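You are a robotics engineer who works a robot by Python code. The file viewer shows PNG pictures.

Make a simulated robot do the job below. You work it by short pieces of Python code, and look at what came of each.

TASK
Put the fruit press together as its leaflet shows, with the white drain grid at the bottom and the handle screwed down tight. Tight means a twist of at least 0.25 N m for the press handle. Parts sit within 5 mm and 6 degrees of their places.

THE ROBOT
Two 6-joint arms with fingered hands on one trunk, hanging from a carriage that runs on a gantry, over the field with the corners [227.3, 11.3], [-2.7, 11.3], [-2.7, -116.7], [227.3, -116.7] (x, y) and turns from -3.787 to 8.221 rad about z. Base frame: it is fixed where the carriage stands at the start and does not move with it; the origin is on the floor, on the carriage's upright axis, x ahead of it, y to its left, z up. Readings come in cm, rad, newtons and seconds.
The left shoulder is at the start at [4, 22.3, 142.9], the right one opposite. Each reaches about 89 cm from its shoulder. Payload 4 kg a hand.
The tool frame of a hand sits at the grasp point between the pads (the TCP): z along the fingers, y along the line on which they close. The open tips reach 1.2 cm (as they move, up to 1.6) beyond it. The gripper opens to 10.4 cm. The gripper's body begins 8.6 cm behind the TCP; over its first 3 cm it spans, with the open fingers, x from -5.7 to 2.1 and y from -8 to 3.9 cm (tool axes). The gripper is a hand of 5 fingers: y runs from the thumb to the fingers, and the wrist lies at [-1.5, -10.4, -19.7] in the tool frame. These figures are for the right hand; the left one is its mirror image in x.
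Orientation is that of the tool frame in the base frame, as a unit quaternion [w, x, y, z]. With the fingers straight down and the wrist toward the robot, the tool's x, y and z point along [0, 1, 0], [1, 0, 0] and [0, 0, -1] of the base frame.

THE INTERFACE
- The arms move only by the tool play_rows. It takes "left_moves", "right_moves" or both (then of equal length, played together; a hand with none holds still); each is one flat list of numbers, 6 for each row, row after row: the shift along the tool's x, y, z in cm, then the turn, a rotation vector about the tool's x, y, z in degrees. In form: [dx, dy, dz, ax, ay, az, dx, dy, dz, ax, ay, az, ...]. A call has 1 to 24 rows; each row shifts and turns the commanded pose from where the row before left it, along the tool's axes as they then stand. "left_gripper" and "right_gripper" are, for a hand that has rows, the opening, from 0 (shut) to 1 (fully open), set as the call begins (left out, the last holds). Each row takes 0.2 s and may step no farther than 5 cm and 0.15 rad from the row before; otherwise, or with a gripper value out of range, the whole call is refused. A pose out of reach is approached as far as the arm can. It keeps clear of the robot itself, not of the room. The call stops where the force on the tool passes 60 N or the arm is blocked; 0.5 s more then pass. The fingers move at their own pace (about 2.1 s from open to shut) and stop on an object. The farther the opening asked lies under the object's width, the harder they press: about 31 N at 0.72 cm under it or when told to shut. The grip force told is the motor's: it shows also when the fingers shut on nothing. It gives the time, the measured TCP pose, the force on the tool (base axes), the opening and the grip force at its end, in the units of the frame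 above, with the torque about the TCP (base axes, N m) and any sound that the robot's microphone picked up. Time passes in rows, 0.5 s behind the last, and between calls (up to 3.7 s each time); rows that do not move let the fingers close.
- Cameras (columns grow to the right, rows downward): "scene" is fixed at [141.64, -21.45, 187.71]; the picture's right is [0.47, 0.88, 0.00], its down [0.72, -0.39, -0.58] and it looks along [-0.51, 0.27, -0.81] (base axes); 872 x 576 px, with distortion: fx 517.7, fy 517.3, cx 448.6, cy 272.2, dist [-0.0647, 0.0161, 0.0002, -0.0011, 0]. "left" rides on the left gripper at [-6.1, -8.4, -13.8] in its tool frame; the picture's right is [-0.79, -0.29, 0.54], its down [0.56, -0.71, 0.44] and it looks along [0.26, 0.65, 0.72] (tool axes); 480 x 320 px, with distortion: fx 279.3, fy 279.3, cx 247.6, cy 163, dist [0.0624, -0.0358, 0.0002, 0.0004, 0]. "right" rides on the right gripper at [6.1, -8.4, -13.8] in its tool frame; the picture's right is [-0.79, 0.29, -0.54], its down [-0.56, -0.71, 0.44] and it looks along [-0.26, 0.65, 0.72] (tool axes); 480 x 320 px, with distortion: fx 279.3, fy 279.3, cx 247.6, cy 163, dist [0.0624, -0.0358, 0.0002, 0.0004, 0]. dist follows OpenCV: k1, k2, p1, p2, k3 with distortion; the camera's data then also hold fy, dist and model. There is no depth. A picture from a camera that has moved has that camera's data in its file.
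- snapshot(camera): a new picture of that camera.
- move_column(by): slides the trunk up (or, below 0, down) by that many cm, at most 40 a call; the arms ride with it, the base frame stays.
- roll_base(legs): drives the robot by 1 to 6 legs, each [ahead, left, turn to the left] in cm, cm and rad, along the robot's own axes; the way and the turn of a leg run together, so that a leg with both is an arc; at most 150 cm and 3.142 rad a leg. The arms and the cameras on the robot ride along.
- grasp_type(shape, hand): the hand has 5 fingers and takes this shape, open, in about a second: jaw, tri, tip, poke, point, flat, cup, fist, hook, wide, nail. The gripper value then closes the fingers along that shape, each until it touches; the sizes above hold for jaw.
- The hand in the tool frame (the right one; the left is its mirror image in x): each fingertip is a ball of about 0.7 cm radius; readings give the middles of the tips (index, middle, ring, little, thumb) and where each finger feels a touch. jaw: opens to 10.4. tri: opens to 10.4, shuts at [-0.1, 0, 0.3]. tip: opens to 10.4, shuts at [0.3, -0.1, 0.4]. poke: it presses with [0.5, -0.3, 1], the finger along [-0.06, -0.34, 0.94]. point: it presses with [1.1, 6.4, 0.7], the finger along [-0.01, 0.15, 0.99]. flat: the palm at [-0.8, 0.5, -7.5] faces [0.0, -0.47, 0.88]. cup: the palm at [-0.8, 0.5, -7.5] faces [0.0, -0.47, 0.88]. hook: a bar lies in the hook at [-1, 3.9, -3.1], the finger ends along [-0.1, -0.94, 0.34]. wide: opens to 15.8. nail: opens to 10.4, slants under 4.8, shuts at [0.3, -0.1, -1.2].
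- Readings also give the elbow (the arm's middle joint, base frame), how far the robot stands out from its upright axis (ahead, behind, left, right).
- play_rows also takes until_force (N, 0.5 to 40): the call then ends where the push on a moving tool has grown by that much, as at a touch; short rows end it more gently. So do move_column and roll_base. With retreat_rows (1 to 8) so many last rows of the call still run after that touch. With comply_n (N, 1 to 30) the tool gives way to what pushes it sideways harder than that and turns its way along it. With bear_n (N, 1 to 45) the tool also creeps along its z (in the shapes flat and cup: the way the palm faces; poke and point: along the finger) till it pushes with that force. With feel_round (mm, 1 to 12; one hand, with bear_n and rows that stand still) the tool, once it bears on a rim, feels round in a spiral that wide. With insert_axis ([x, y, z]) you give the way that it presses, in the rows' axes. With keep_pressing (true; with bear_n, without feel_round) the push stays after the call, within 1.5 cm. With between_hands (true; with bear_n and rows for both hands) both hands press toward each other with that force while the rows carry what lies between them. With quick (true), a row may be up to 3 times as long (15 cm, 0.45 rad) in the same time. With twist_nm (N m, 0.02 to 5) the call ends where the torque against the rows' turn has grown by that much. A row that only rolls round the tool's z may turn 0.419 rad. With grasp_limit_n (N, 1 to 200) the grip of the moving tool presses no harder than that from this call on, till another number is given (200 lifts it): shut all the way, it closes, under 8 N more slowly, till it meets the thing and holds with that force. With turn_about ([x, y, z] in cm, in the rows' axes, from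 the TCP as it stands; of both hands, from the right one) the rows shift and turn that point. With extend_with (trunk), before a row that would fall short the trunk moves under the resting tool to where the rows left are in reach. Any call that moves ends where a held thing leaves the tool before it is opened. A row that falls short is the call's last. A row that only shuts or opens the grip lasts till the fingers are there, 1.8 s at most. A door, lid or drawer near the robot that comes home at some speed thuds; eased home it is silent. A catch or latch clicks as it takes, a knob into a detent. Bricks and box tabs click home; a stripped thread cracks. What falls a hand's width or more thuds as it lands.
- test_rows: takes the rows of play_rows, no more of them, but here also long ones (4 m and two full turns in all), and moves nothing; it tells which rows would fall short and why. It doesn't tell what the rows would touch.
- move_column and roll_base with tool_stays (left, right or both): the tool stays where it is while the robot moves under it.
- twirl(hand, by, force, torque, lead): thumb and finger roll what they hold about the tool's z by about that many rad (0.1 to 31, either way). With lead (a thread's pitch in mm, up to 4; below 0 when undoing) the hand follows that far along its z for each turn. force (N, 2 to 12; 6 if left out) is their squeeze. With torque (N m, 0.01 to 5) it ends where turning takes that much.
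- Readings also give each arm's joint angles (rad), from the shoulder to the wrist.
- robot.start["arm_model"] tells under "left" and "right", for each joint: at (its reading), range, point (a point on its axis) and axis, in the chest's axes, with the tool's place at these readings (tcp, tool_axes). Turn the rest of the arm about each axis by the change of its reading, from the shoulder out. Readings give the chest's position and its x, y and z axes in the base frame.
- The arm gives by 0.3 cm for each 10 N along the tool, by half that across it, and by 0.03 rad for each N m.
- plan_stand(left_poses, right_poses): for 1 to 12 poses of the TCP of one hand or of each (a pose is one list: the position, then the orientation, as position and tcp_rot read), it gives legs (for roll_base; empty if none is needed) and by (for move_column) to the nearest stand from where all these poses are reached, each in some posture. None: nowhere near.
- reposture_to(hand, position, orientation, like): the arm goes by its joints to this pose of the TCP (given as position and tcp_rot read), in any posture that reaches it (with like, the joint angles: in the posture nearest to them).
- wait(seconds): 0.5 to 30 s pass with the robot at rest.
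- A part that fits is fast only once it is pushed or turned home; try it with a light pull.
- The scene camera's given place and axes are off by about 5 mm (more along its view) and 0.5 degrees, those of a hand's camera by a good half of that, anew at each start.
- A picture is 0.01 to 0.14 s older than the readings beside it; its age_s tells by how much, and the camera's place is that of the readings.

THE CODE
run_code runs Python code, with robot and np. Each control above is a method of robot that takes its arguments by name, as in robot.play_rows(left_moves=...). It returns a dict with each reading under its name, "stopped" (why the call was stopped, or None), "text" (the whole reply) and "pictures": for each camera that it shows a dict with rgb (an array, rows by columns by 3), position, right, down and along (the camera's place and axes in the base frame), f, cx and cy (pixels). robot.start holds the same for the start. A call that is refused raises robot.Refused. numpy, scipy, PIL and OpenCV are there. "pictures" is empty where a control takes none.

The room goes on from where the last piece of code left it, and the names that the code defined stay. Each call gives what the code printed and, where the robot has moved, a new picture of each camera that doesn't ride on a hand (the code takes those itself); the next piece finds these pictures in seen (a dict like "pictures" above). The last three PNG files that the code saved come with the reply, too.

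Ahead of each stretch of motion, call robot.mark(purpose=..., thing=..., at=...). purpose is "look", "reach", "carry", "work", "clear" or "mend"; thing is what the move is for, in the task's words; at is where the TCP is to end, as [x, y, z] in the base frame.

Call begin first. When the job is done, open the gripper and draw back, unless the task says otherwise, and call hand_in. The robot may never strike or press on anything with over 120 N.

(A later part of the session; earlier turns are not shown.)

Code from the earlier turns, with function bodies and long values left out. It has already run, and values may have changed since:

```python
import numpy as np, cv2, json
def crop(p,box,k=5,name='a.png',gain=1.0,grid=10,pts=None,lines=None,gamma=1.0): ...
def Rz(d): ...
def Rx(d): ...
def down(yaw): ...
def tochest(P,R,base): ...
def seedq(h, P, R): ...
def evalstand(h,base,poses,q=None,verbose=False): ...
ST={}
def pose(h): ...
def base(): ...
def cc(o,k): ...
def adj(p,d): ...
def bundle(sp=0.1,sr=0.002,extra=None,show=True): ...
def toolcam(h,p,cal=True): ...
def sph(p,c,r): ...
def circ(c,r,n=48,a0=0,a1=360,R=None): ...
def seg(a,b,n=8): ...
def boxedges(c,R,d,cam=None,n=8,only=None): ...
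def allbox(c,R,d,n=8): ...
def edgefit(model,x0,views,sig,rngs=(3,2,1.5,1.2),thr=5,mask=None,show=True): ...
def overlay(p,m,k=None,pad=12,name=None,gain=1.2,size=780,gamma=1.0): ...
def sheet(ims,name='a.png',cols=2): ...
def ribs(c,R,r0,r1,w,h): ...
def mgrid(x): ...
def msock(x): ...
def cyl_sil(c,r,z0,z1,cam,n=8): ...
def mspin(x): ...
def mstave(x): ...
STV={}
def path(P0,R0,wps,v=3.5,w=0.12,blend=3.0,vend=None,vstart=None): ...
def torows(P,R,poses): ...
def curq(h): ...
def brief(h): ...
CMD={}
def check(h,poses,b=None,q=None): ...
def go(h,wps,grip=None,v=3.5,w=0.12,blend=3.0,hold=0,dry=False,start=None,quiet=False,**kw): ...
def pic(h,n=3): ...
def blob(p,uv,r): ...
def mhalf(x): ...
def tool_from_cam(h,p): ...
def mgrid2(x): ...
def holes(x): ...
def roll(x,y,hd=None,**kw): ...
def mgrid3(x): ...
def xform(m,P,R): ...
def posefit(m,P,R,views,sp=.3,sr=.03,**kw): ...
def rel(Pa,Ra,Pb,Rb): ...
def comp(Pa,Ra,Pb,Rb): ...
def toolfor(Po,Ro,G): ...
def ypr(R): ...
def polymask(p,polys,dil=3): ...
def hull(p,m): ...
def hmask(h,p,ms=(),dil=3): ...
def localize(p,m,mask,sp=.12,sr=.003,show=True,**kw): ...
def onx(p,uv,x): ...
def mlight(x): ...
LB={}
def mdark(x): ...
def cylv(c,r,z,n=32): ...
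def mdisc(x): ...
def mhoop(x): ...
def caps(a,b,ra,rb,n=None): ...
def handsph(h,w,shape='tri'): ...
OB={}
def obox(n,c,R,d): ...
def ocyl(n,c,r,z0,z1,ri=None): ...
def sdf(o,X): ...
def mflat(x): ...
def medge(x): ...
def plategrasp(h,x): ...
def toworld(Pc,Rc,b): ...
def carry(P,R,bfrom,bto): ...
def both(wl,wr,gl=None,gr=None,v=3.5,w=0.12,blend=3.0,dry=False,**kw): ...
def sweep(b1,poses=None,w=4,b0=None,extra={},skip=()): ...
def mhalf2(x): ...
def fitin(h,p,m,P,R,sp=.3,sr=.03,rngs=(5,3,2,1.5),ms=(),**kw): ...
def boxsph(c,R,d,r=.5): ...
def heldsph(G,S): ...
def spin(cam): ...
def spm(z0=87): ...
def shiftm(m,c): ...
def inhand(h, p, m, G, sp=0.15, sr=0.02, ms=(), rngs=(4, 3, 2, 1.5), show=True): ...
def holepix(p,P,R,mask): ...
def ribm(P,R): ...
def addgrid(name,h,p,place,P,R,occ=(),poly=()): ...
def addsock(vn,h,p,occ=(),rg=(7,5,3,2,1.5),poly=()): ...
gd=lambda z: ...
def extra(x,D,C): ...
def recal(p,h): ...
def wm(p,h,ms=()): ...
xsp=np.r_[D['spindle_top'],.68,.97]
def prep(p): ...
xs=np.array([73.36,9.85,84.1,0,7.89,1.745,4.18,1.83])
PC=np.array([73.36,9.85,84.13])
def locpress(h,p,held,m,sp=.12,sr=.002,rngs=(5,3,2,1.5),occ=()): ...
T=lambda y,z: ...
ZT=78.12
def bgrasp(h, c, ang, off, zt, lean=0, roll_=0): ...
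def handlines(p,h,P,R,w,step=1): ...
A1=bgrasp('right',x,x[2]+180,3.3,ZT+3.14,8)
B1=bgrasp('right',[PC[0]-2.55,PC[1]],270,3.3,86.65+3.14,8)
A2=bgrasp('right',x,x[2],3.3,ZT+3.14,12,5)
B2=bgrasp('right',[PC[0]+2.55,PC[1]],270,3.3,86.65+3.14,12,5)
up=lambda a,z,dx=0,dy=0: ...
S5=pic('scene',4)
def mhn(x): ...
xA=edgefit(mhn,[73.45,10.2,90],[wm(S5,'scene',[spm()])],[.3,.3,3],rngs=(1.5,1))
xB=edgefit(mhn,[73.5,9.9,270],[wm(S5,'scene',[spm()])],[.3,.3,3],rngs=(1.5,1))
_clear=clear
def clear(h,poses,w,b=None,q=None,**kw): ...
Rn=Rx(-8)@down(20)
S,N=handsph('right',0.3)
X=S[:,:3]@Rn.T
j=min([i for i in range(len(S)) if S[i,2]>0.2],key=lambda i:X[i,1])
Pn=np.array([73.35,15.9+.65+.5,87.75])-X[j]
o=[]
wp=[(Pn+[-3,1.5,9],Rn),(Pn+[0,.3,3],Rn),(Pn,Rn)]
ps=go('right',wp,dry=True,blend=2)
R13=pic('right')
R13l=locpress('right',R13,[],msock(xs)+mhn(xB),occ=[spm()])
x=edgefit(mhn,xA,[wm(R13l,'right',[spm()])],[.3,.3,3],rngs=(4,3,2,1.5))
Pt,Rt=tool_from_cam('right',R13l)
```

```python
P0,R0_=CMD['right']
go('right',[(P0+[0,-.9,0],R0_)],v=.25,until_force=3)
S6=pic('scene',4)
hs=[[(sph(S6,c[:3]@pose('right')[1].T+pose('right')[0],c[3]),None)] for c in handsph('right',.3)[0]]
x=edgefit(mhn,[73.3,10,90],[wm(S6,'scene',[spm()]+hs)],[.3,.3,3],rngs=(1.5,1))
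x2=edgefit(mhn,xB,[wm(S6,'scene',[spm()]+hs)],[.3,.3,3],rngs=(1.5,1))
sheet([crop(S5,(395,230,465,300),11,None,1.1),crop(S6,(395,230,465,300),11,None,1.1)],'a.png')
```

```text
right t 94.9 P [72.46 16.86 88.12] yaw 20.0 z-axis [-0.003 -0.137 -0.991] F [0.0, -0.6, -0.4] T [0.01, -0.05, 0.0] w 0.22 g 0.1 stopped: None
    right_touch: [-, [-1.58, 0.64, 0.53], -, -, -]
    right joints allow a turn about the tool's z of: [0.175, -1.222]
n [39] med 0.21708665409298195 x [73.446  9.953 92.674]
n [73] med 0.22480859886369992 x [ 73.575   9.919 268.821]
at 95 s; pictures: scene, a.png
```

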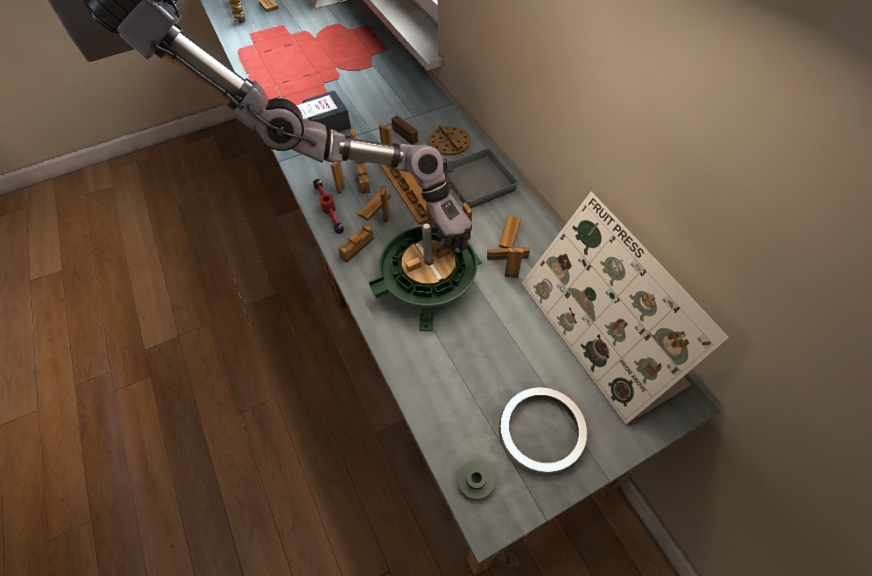

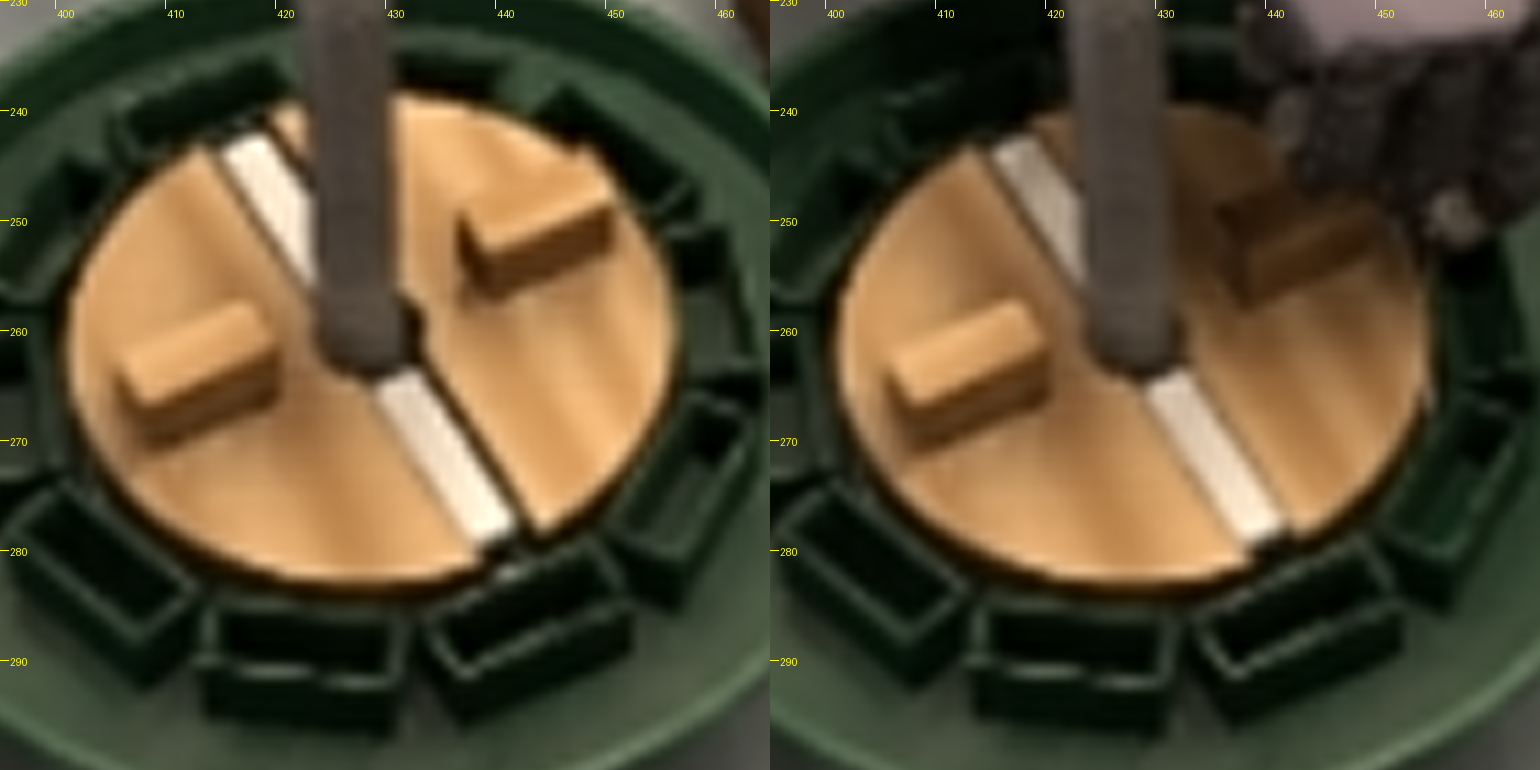

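```python
obox('hA',[73.4,PC[1]+4.12,87.68],np.eye(3),(1.43,3.25,2.05));obox('hB',[73.57,PC[1]-3.97,87.68],np.eye(3),(1.43,3.25,2.05))
ML=mlight(np.r_[0,0,0,0,10.32,2.46,3.37,.95,1.155,2.3])
x=LB['1'];A1=bgrasp('right',x,x[2]+180,3.5,ZT+3.15,6)
P0,R0_=CMD['right']
wp=[(P0+[0,1.2,3.5],R0_),(np.r_[64,18,98],down(22)),(np.r_[56.5,3,97],A1[1]),up(A1,5)]
ps=go('right',wp,dry=True,blend=2.5);cl_=clear('right',ps,3.5,b=base(),q=curq('right'),top=6);print(cl_)
assert check('right',ps)[0]
robot.mark(purpose='reach',thing='notched block',at=A1[0].tolist())
go('right',wp,grip=0.41,blend=2.5)
R14=pic('right');Po,Ro=fitin('right',R14,ML,np.r_[x[:2],ZT],Rz(x[2]),sp=[.3,.3,.08],sr=[.002,.002,.05]);print(Po,ypr(Ro),x[:3])
crop(R14,(0,0,480,320),3.3,'a.png',1.1,grid=20,lines=[l for l,_ in xform(ML,Po,Ro)])
```

```text
rows 14 ok True (np.float64(0.52), np.float64(0.21), array([-0.541,  0.367,  1.825, -0.35 , -1.059,  1.57 ]))
[(1.26, 'hA', 'middle', 0), (2.0, 'spindle', 'little', 0), (2.22, 'plates', 'middle', 0), (2.5, 'sockets', 'index', 0), (2.88, 'LB1', 'middle', 13), (3.09, 'rim', 'index', 0)]
right t 98.2 P [56.49 -5.63 86.22] yaw 24.4 z-axis [-0.04   0.093 -0.995] F [0.2, 0.0, 0.2] T [-0.02, -0.01, 0.0] w 4.03 g 0.0 stopped: None
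    right joints allow a turn about the tool's z of: [1.571, -1.222]
n [34] med 0.20146342941451173 x [-0.384 -0.107  0.512  0.    -0.001 -0.009]
[54.519 -2.457 78.632] [113.931   0.01   -0.04 ] [ 54.902  -2.35  114.45 ]
at 98 s; pictures: scene, a.png
```

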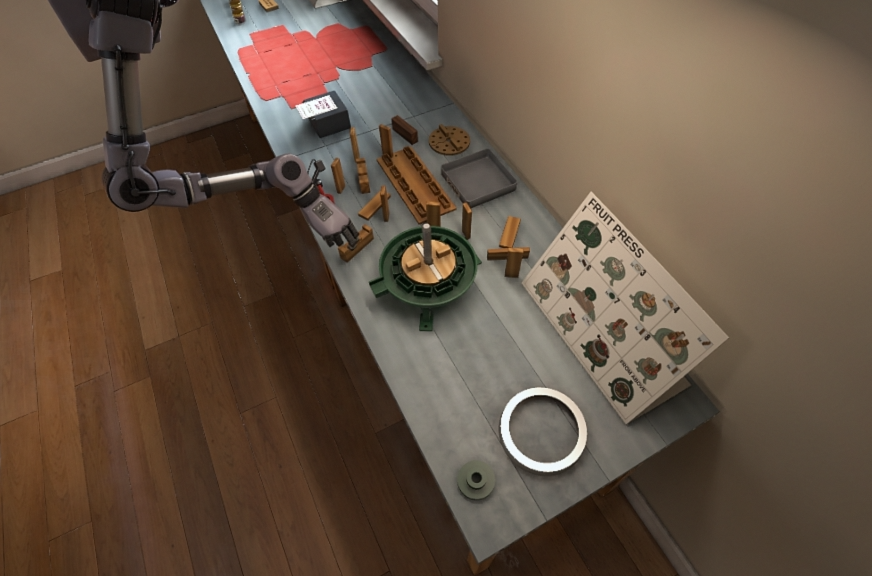

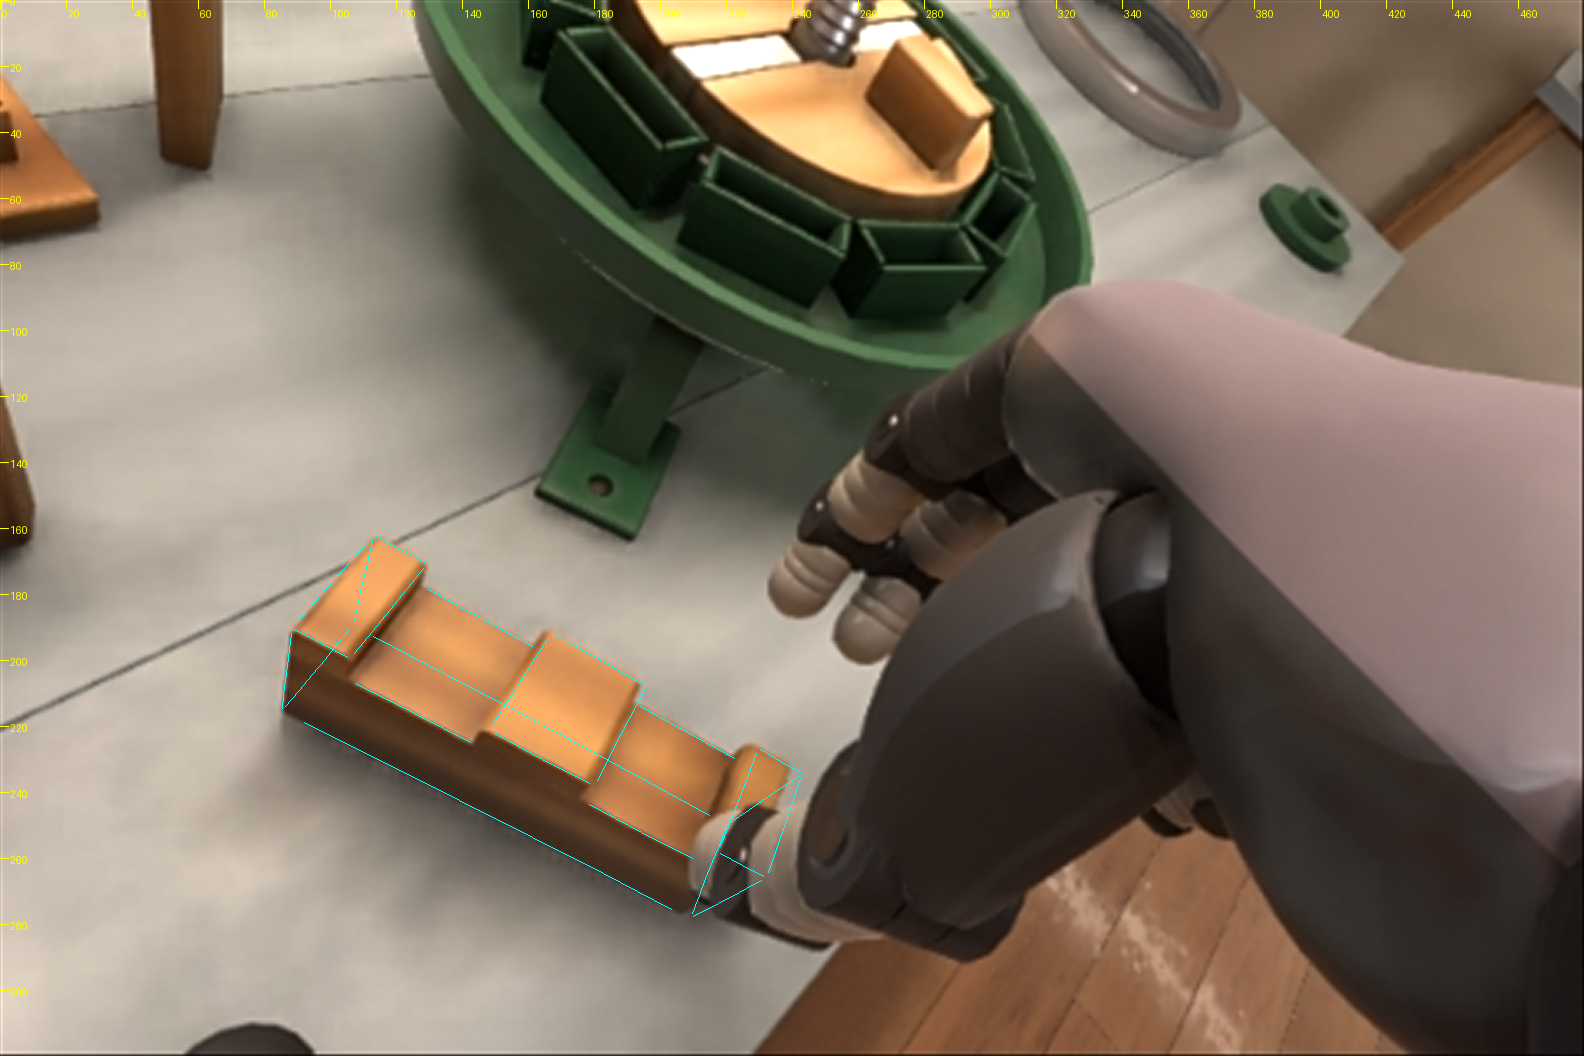

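```python
R14l=localize(R14,msock(xs)+mstave(STV['s3']),hmask('right',R14),sp=.08,sr=.002,rngs=(3,2,1.5));
xl=edgefit(mlight,np.r_[LB['1'][:3],ZT,10.3,2.46,3.4,.85,1.1,2.3],[S5,wm(R14l,'right')],[.3,.3,3,.03,.2,.1,.2,.2,.2,.2],rngs=(5,3,2,1.5,1.2))
sheet([overlay(R14l,mlight(xl),gain=1.1),overlay(S5,mlight(xl))])
```

```text
n [199] med 0.39800492903075124 x [-0.421  0.098 -0.102 -0.002 -0.013 -0.003]
n [55, 34] med 0.16671200849428885 x [ 54.842  -2.313 114.01   78.039  10.327   2.547   3.468   0.975   1.234   2.193]
at 98 s; pictures: a.png
```

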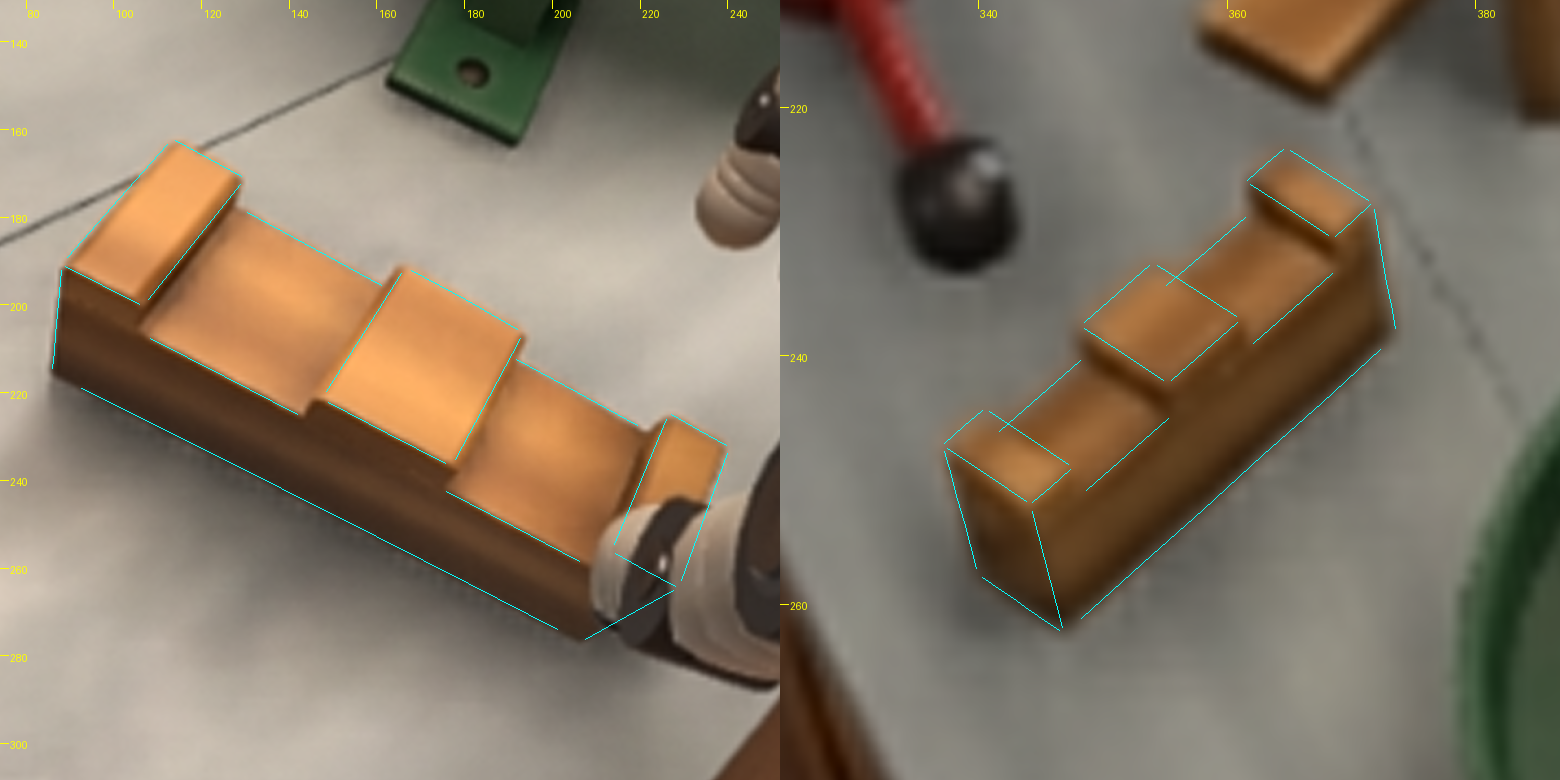

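```python
LD=np.array([10.3,2.52,3.42,.95,1.22,2.22]);ML=mlight(np.r_[0,0,0,0,LD])
Pt,Rt=tool_from_cam('right',R14);G=rel(*tool_from_cam('right',R14l),np.r_[xl[:2],xl[3]+.04],Rz(xl[2]))
Po,Ro=comp(Pt,Rt,*G);print(Po,ypr(Ro),Pt,pose('right')[0])
Po,Ro=fitin('right',R14,ML,Po,Rz(ypr(Ro)[0]),sp=[.2,.2,.1],sr=[.003,.003,.03],rngs=(3,2,1.5));print(Po,ypr(Ro))
CMD['right']=(Pt,Rt)
A1=bgrasp('right',Po,ypr(Ro)[0]+180,3.5,ZT+3.42-.6+.38,6);A1=(A1[0]+A1[1]@[0,.15,0],A1[1])
go('right',[A1],v=2)
R15=pic('right');Po2,Ro2=fitin('right',R15,ML,Po,Ro,sp=[.2,.2,.1],sr=[.003,.003,.03]);G=rel(*tool_from_cam('right',R15),Po2,Ro2)
print(Po2,ypr(Ro2),G[0]+G[1]@[-3.5,0,3.42],tool_from_cam('right',R15)[0])
overlay(R15,xform(ML,Po2,Ro2),gain=1.1,name='a.png',pad=30)
```

```text
[54.721 -2.274 78.083] [113.857   0.383  -0.636] [56.381 -5.609 86.253] [56.49 -5.63 86.22]
n [34] med 0.13929610971949571 x [-0.067 -0.001  0.054 -0.     0.     0.002]
[54.654 -2.275 78.136] [113.955  -0.002   0.03 ]
right t 99.5 P [56.4  -5.5  81.36] yaw 23.9 z-axis [-0.042  0.089 -0.995] F [-0.8, 0.6, 0.6] T [0.04, 0.0, -0.02] w 4.03 g 0.1 stopped: None
    right joints allow a turn about the tool's z of: [1.92, -1.047]
n [29] med 0.16906319027100775 x [-0.081 -0.135  0.038  0.    -0.001 -0.001]
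[54.573 -2.411 78.175] [113.89   -0.004  -0.028] [-0.015 -0.301 -0.383] [56.242 -5.441 81.214]
at 99 s; pictures: scene, a.png
```

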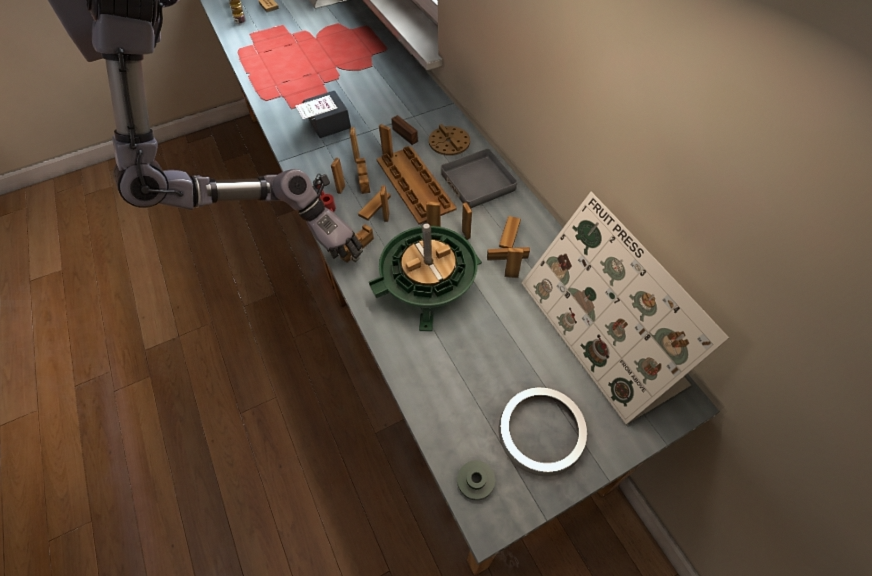

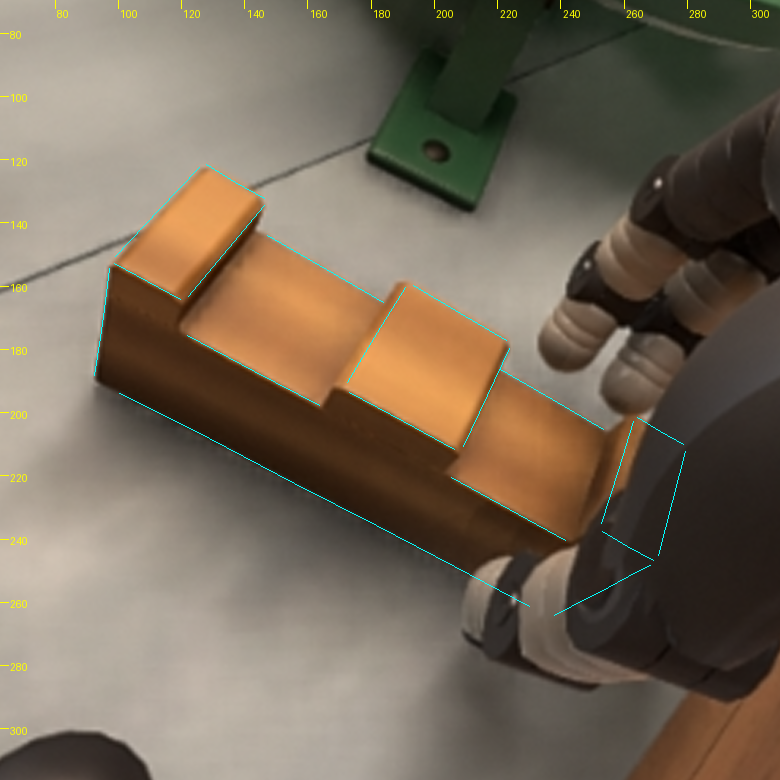

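```python
go('right',[],grip=0,hold=4)
R16=pic('right');G=inhand('right',R16,ML,G,sp=.15,sr=.015)
SB=boxsph([0,0,2.18],np.eye(3),(10.3,2.5,4.36))
Pq,Rq=toolfor(np.r_[PC[0]-2.55-.3,PC[1],89.3],Rz(90),G)
P0,R0_=CMD['right']
wp=[(P0+[0,0,11.5],R0_),(Pq+[-5,-1.5,1.5],Rq),(Pq,Rq)]
ps=go('right',wp,dry=True,blend=2.5,v=3);cl_=clear('right',ps,2.5,b=base(),q=curq('right'),extra=heldsph(G,SB),top=6);print(cl_)
assert check('right',ps)[0] and cl_[0][0]>.3
robot.mark(purpose='carry',thing='notched block',at=(Pq+[.3,0,-2.6]).tolist())
go('right',wp,blend=2.5,v=3)
R17=pic('right');S7=pic('scene',4)
G=inhand('right',R17,ML,G,sp=.1,sr=[.02,.02,.015],ms=[spm()],rngs=(6,4,3,2,1.5));Po,Ro=comp(*tool_from_cam('right',R17),*G)
xA=np.array([73.4,9.95,90]);xB=np.array([73.57,9.92,270]);PL=mhn(xA)+mhn(xB)
R17l=locpress('right',R17,[xform(ML,Po,Ro)],msock(xs)+PL)
Pt,Rt=tool_from_cam('right',R17l);Po,Ro=comp(Pt,Rt,*G);print(Pt,Po,ypr(Ro))
crop(R17l,(0,0,360,320),4.3,'a.png',1.2,grid=20,lines=[l for l,_ in xform(ML,Po,Ro)+msock(xs)+cyl_sil(np.r_[PC[:2],0],.97,87,98.5,R17l['position'])]+[circ(xsp[:3],.68)])
overlay(S7,xform(ML,Po,Ro),name='b.png',pad=20)
```

```text
right t 101.4 P [56.4  -5.51 81.35] yaw 23.9 z-axis [-0.042  0.089 -0.995] F [0.6, 0.3, 0.4] T [0.02, 0.0, 0.04] w 1.86 g 31.0 stopped: None
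    left_mean force: [0.03, -0.23, 0.08]
    right_mean force: [-0.19, -0.19, 0.08]
    right_touch: [[0.67, 1.38, 0.41], [-1.01, 1.47, 0.39], -, -, [-0.03, -1.24, 0.31]]
    right joints allow a turn about the tool's z of: [1.92, -1.047]
n [30] med 0.20472021055617834 x [ 0.427  0.187  0.033 -0.017  0.023  0.021]
rows 12 ok True (np.float64(0.49), np.float64(0.32), array([-0.044,  0.57 ,  1.475, -0.11 , -1.378,  1.705]))
[(-1.05, 'LB1', 'held', 0), (0.66, 'spindle', 'held', 11), (1.3, 'hA', 'held', 11), (1.43, 'hB', 'held', 11), (1.61, 'table', 'held', 0), (2.65, 'plates', 'held', 11)]
Traceback (most recent call last):
  File "code77", line 9, in <module>
    assert check('right',ps)[0] and cl_[0][0]>.3
           ^^^^^^^^^^^^^^^^^^^^^^^^^^^^^^^^^^^^^
AssertionError
at 101 s; pictures: scene
```

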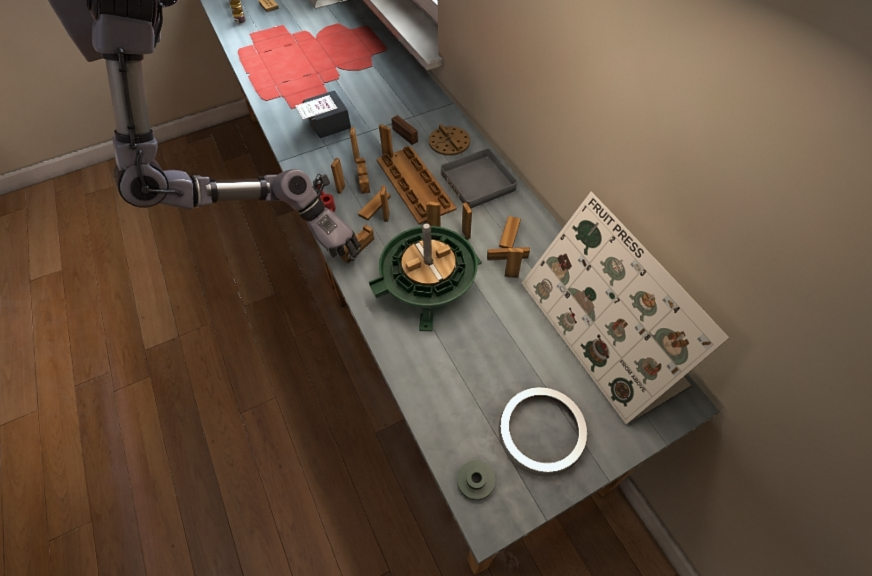

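```python
OB.pop('LB1')
robot.mark(purpose='carry',thing='notched block',at=(Pq+[.3,0,-2.6]).tolist())
go('right',wp,blend=2.5,v=3)
R17=pic('right');S7=pic('scene',4)
G=inhand('right',R17,ML,G,sp=.1,sr=[.02,.02,.015],ms=[spm()],rngs=(6,4,3,2,1.5));Po,Ro=comp(*tool_from_cam('right',R17),*G)
xA=np.array([73.4,9.95,90]);xB=np.array([73.57,9.92,270]);PL=mhn(xA)+mhn(xB)
R17l=locpress('right',R17,[xform(ML,Po,Ro)],msock(xs)+PL)
Pt,Rt=tool_from_cam('right',R17l);Po,Ro=comp(Pt,Rt,*G);print(Pt,Po,ypr(Ro))
crop(R17l,(0,0,360,320),4.3,'a.png',1.2,grid=20,lines=[l for l,_ in xform(ML,Po,Ro)+msock(xs)+cyl_sil(np.r_[PC[:2],0],.97,87,98.5,R17l['position'])]+[circ(xsp[:3],.68)])
overlay(S7,xform(ML,Po,Ro),name='b.png',pad=20)
```

```text
right t 104.3 P [70.49  6.26 92.32] yaw -1.4 z-axis [ 0.028  0.106 -0.994] F [0.2, 0.5, 0.0] T [-0.05, -0.02, 0.01] w 1.83 g 31.2 stopped: None
    right_touch: [[0.7, 1.41, 0.4], [-1.02, 1.44, 0.47], -, -, [0.01, -1.2, 0.31]]
    right joints allow a turn about the tool's z of: [1.92, -1.396]
n [24] med 0.1292167892449144 x [-0.033 -0.005  0.023 -0.023 -0.003 -0.004]
n [211] med 0.36458208994632396 x [-0.061  0.009 -0.054 -0.002 -0.002 -0.001]
[70.473  6.353 92.26 ] [70.621  9.714 89.214] [89.737  1.285 -0.01 ]
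at 104 s; pictures: scene, a.png, b.png
```

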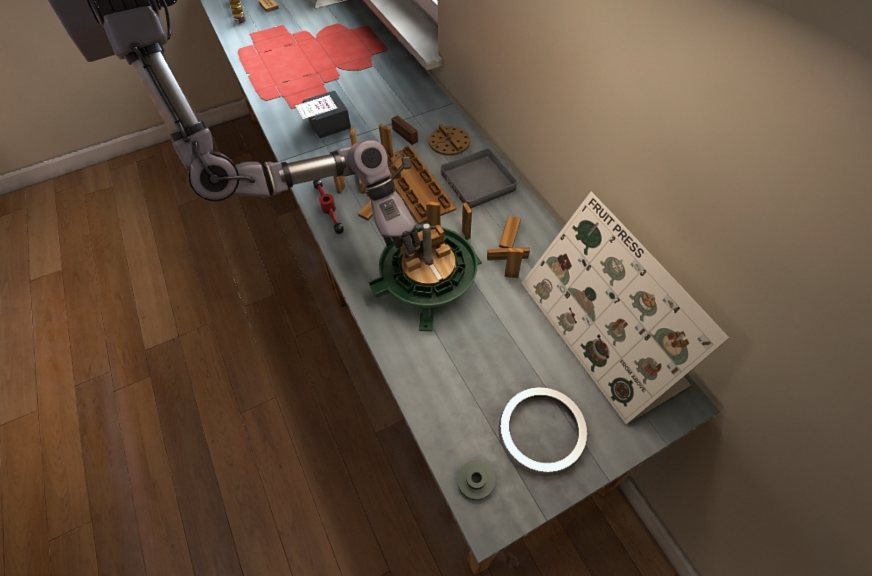

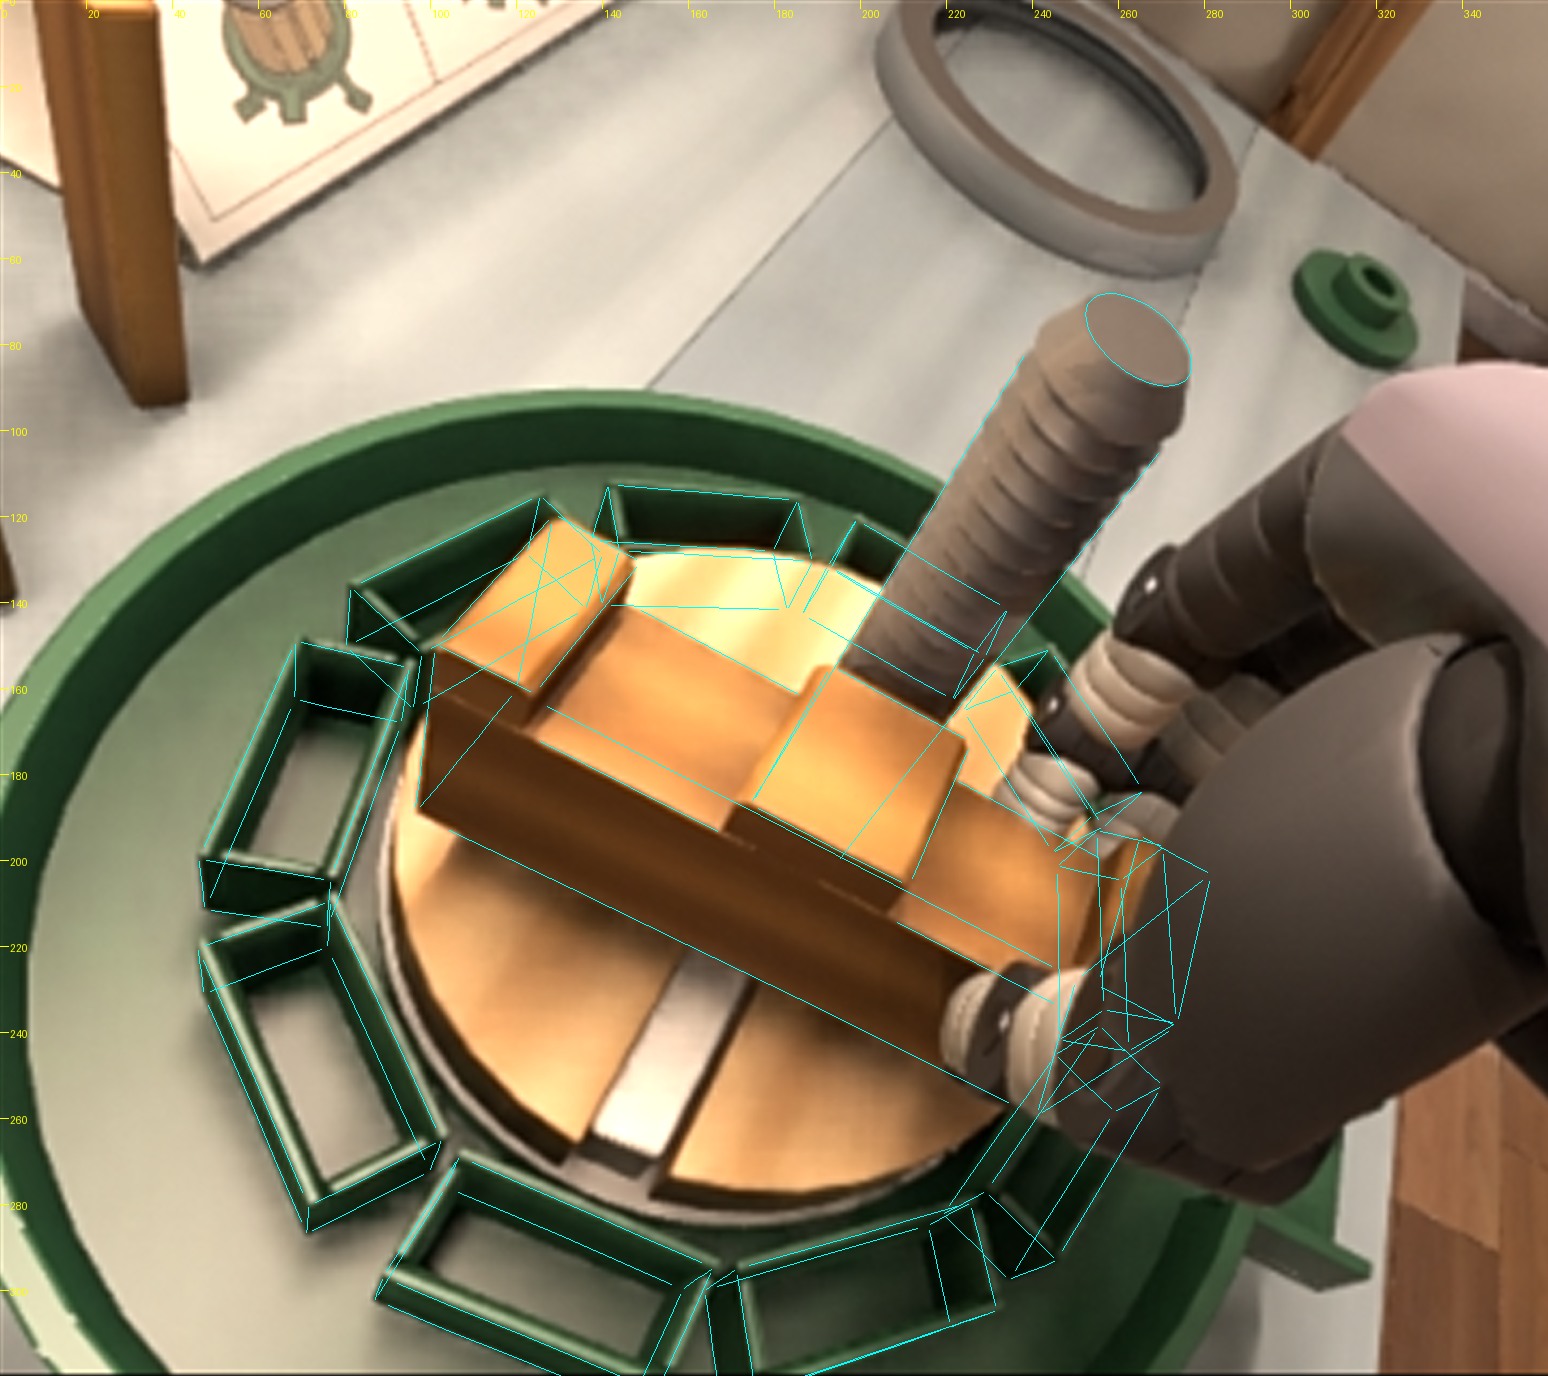

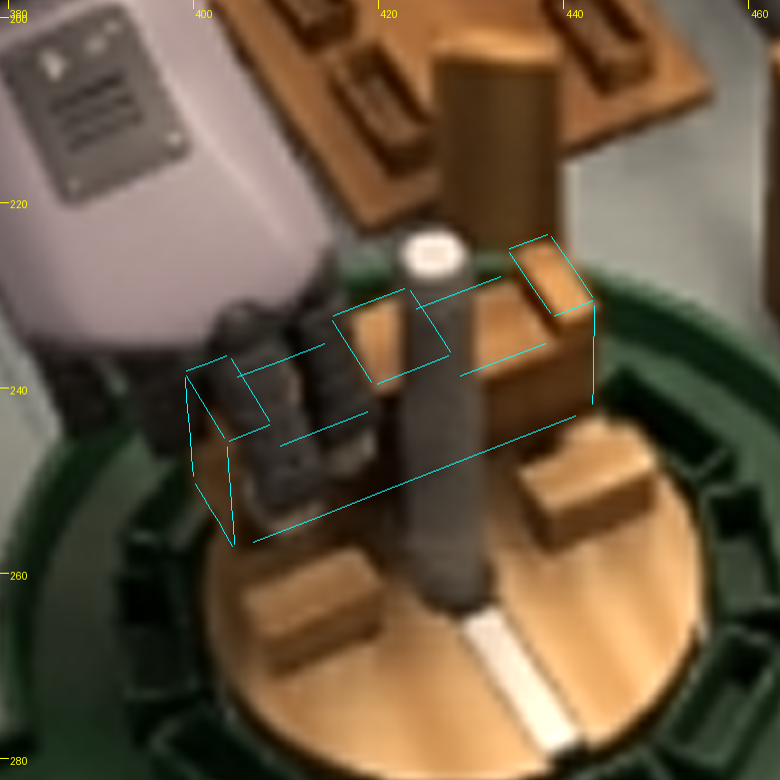

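```python
def handocc(p,h,P,R,w):return [[(sph(p,c[:3]@R.T+P,c[3]),None)] for c in handsph(h,w)[0]]
def scenemask(S,hs,ms=()):
    o=list(ms)
    for h,P,R,w in hs:o+=handocc(S,h,P,R,w)
    return wm(S,'scene',o)
def twoview(h,pl,S,m,G,w,sp=.12,sr=.012,ms=(),rngs=(2,1.5,1.2)):
    Pt,Rt=tool_from_cam(h,pl)
    P,R=posefit(xform(m,*G),Pt,Rt,[wm(pl,h,ms),scenemask(S,[(h,Pt,Rt,w)],ms)],sp,sr,rngs=rngs)
    return rel(Pt,Rt,*comp(P,R,*G))
G=twoview('right',R17l,S7,ML,G,2.5,ms=[[(circ([*PC[:2],z],1.0),None) for z in(93,99.6)]]);Po,Ro=comp(Pt,Rt,*G);print(Po,ypr(Ro))
CMD['right']=(Pt,Rt)
T=lambda z:toolfor(np.r_[PC[0]-2.57,PC[1],z],Rz(90),G)
go('right',[T(87.5)],v=.8,w=.04)
go('right',[T(86.2)],v=.35,until_force=3)
R18=pic('right');S8=pic('scene',4)
G=inhand('right',R18,ML,G,sp=.05,sr=.01);Po,Ro=comp(*tool_from_cam('right',R18),*G)
R18l=locpress('right',R18,[xform(ML,Po,Ro)],msock(xs)+PL);Pt,Rt=tool_from_cam('right',R18l)
G=twoview('right',R18l,S8,ML,G,2.5);Po,Ro=comp(Pt,Rt,*G);print(Po,ypr(Ro))
sheet([overlay(R18l,xform(ML,Po,Ro),pad=40,gain=1),overlay(S8,xform(ML,Po,Ro),pad=15)])
```

```text
n [28, 20] med 0.1768819683531143 x [ 0.055  0.04  -0.099 -0.006  0.004 -0.004]
[70.677  9.736 89.095] [89.524  1.615  0.209]
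right t 105.5 P [70.6   6.41 90.65] yaw -0.8 z-axis [ 0.032  0.133 -0.991] F [-0.3, -0.2, -0.7] T [-0.02, 0.0, 0.0] w 1.86 g 31.1 stopped: None
    right_touch: [[0.71, 1.43, 0.49], [-0.97, 1.35, 0.35], -, -, [-0.01, -1.19, 0.35]]
    right joints allow a turn about the tool's z of: [1.745, -1.396]
right t 106.9 P [70.57  6.55 90.  ] yaw -0.8 z-axis [ 0.032  0.133 -0.991] F [-0.1, -1.3, 1.5] T [0.0, 0.02, -0.04] w 1.87 g 30.5 stopped: stopped in row 4 (right hand): the force on the tool changed by as much as was asked; the commanded pose now lies on the row's line, as far along as the tool got
    right_touch: [[0.74, 1.43, 0.41], [-1.01, 1.33, 0.44], -, -, [0.03, -1.22, 0.32]]
    right joints allow a turn about the tool's z of: [1.745, -1.396]
    stopped in row 4 (right hand): the force on the tool changed by as much as was asked; the commanded pose now lies on the row's line, as far along as the tool got
n [30] med 0.1891688241291487 x [-0.01  -0.018  0.033  0.008 -0.005  0.004]
n [213] med 0.435276157647809 x [-0.045  0.185 -0.041 -0.003 -0.004 -0.002]
n [30, 23] med 0.2240761196600096 x [ 0.053  0.033 -0.097 -0.001  0.003 -0.001]
[70.749  9.982 86.865] [90.261 -0.298 -0.159]
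at 107 s; pictures: scene, a.png
```

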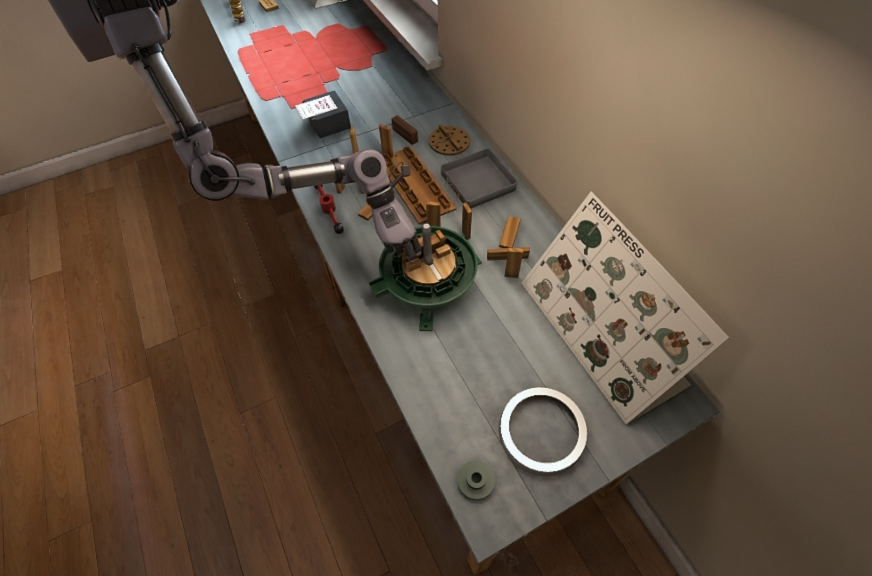

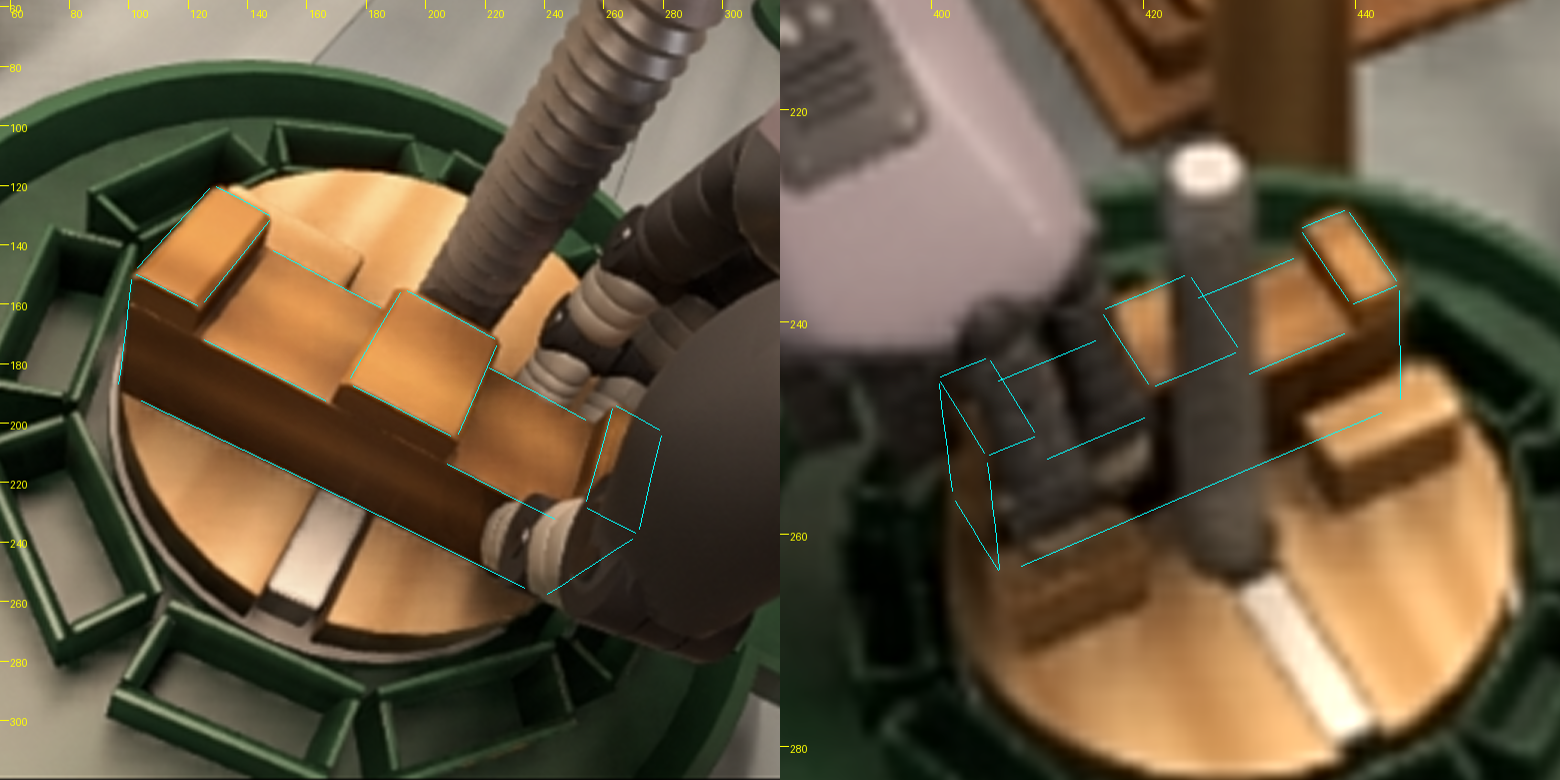

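```python
obox('L1',[70.75,9.95,88.9],Rz(90),(10.3,2.52,4.37))
x=LB['2'];A2=bgrasp('right',x,x[2],3.4,ZT+3.2,12,5)
P0,R0_=pose('right');CMD.clear()
wp=[(P0+[0,0,3.5],R0_),(P0+[-6,-1,8],R0_),(np.r_[42,8,97],A2[1]),up(A2,10),up(A2,5)]
ps=go('right',wp,dry=True,blend=2);cl_=clear('right',ps,3.6,b=base(),q=curq('right'),top=6,skip=('L1','hB'));print(cl_)
assert check('right',ps)[0] and cl_[0][0]>.7
robot.mark(purpose='clear',thing='notched block',at=(P0+[0,0,3.5]).tolist())
go('right',[(P0+[0,0,.08],R0_)],grip=0.3,hold=2)
go('right',wp[:1],v=2)
robot.mark(purpose='reach',thing='notched block',at=A2[0].tolist())
go('right',wp[1:],grip=0.39,blend=2)
R19=pic('right');Po,Ro=fitin('right',R19,ML,np.r_[x[:2],ZT],Rz(x[2]),sp=[.3,.3,.08],sr=[.002,.002,.05],rngs=(7,5,3,2,1.5));print(Po,ypr(Ro),x[:3])
crop(R19,(0,0,480,320),3.3,'a.png',1.1,grid=20,lines=[l for l,_ in xform(ML,Po,Ro)+mstave(STV['s6'])+mstave(STV['s5'])+mstave(STV['s4'])])
S9=pic('scene',4);xL1=edgefit(lambda x:xform(ML,np.r_[x[:2],86.72],Rz(x[2])),[70.75,9.95,90],[wm(S9,'scene',[spm()])],[.3,.3,3],rngs=(1.5,1))
```

```text
rows 20 ok True (np.float64(0.37), np.float64(0.33), array([-0.181, -0.025,  1.772, -0.015, -1.   ,  0.364]))
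[(0.75, 'spindle', 'index', 0), (2.55, 's6', 'thumb', 19), (2.64, 'LB2', 'middle', 19), (3.94, 'plates', 'middle', 0), (4.47, 's7', 'little', 19), (4.83, 'sockets', 'thumb', 0)]
right t 108.5 P [70.54  6.53 90.11] yaw -0.8 z-axis [ 0.032  0.132 -0.991] F [-0.8, -0.1, 1.4] T [0.0, -0.03, -0.01] w 3.44 g 0.1 stopped: None
    left_mean force: [-0.03, -0.07, 0.09]
    right_mean force: [-1.44, -0.22, 1.69]
    right_touch: [-, [-1.46, 2.22, 1.07], -, -, -]
    right joints allow a turn about the tool's z of: [1.745, -1.396]
right t 109.4 P [70.65  6.34 93.44] yaw -0.8 z-axis [ 0.032  0.132 -0.991] F [0.7, -0.2, 0.3] T [0.0, 0.0, -0.01] w 3.24 g 0.1 stopped: None
    right joints allow a turn about the tool's z of: [1.745, -1.396]
right t 113.7 P [35.17  7.92 86.55] yaw 74.2 z-axis [-0.226 -0.024 -0.974] F [0.7, -0.2, -0.3] T [0.01, 0.0, 0.01] w 4.1 g 0.1 stopped: None
    right joints allow a turn about the tool's z of: [0.698, -2.618]
n [31] med 0.12441106894814942 x [-0.168  0.116 -0.005 -0.001 -0.    -0.004]
[31.853  9.119 78.115] [-16.019  -0.017  -0.033] [ 32.021   9.003 -15.786]
n [40] med 0.3435985830932129 x [70.681  9.922 89.599]
at 114 s; pictures: scene, a.png
```

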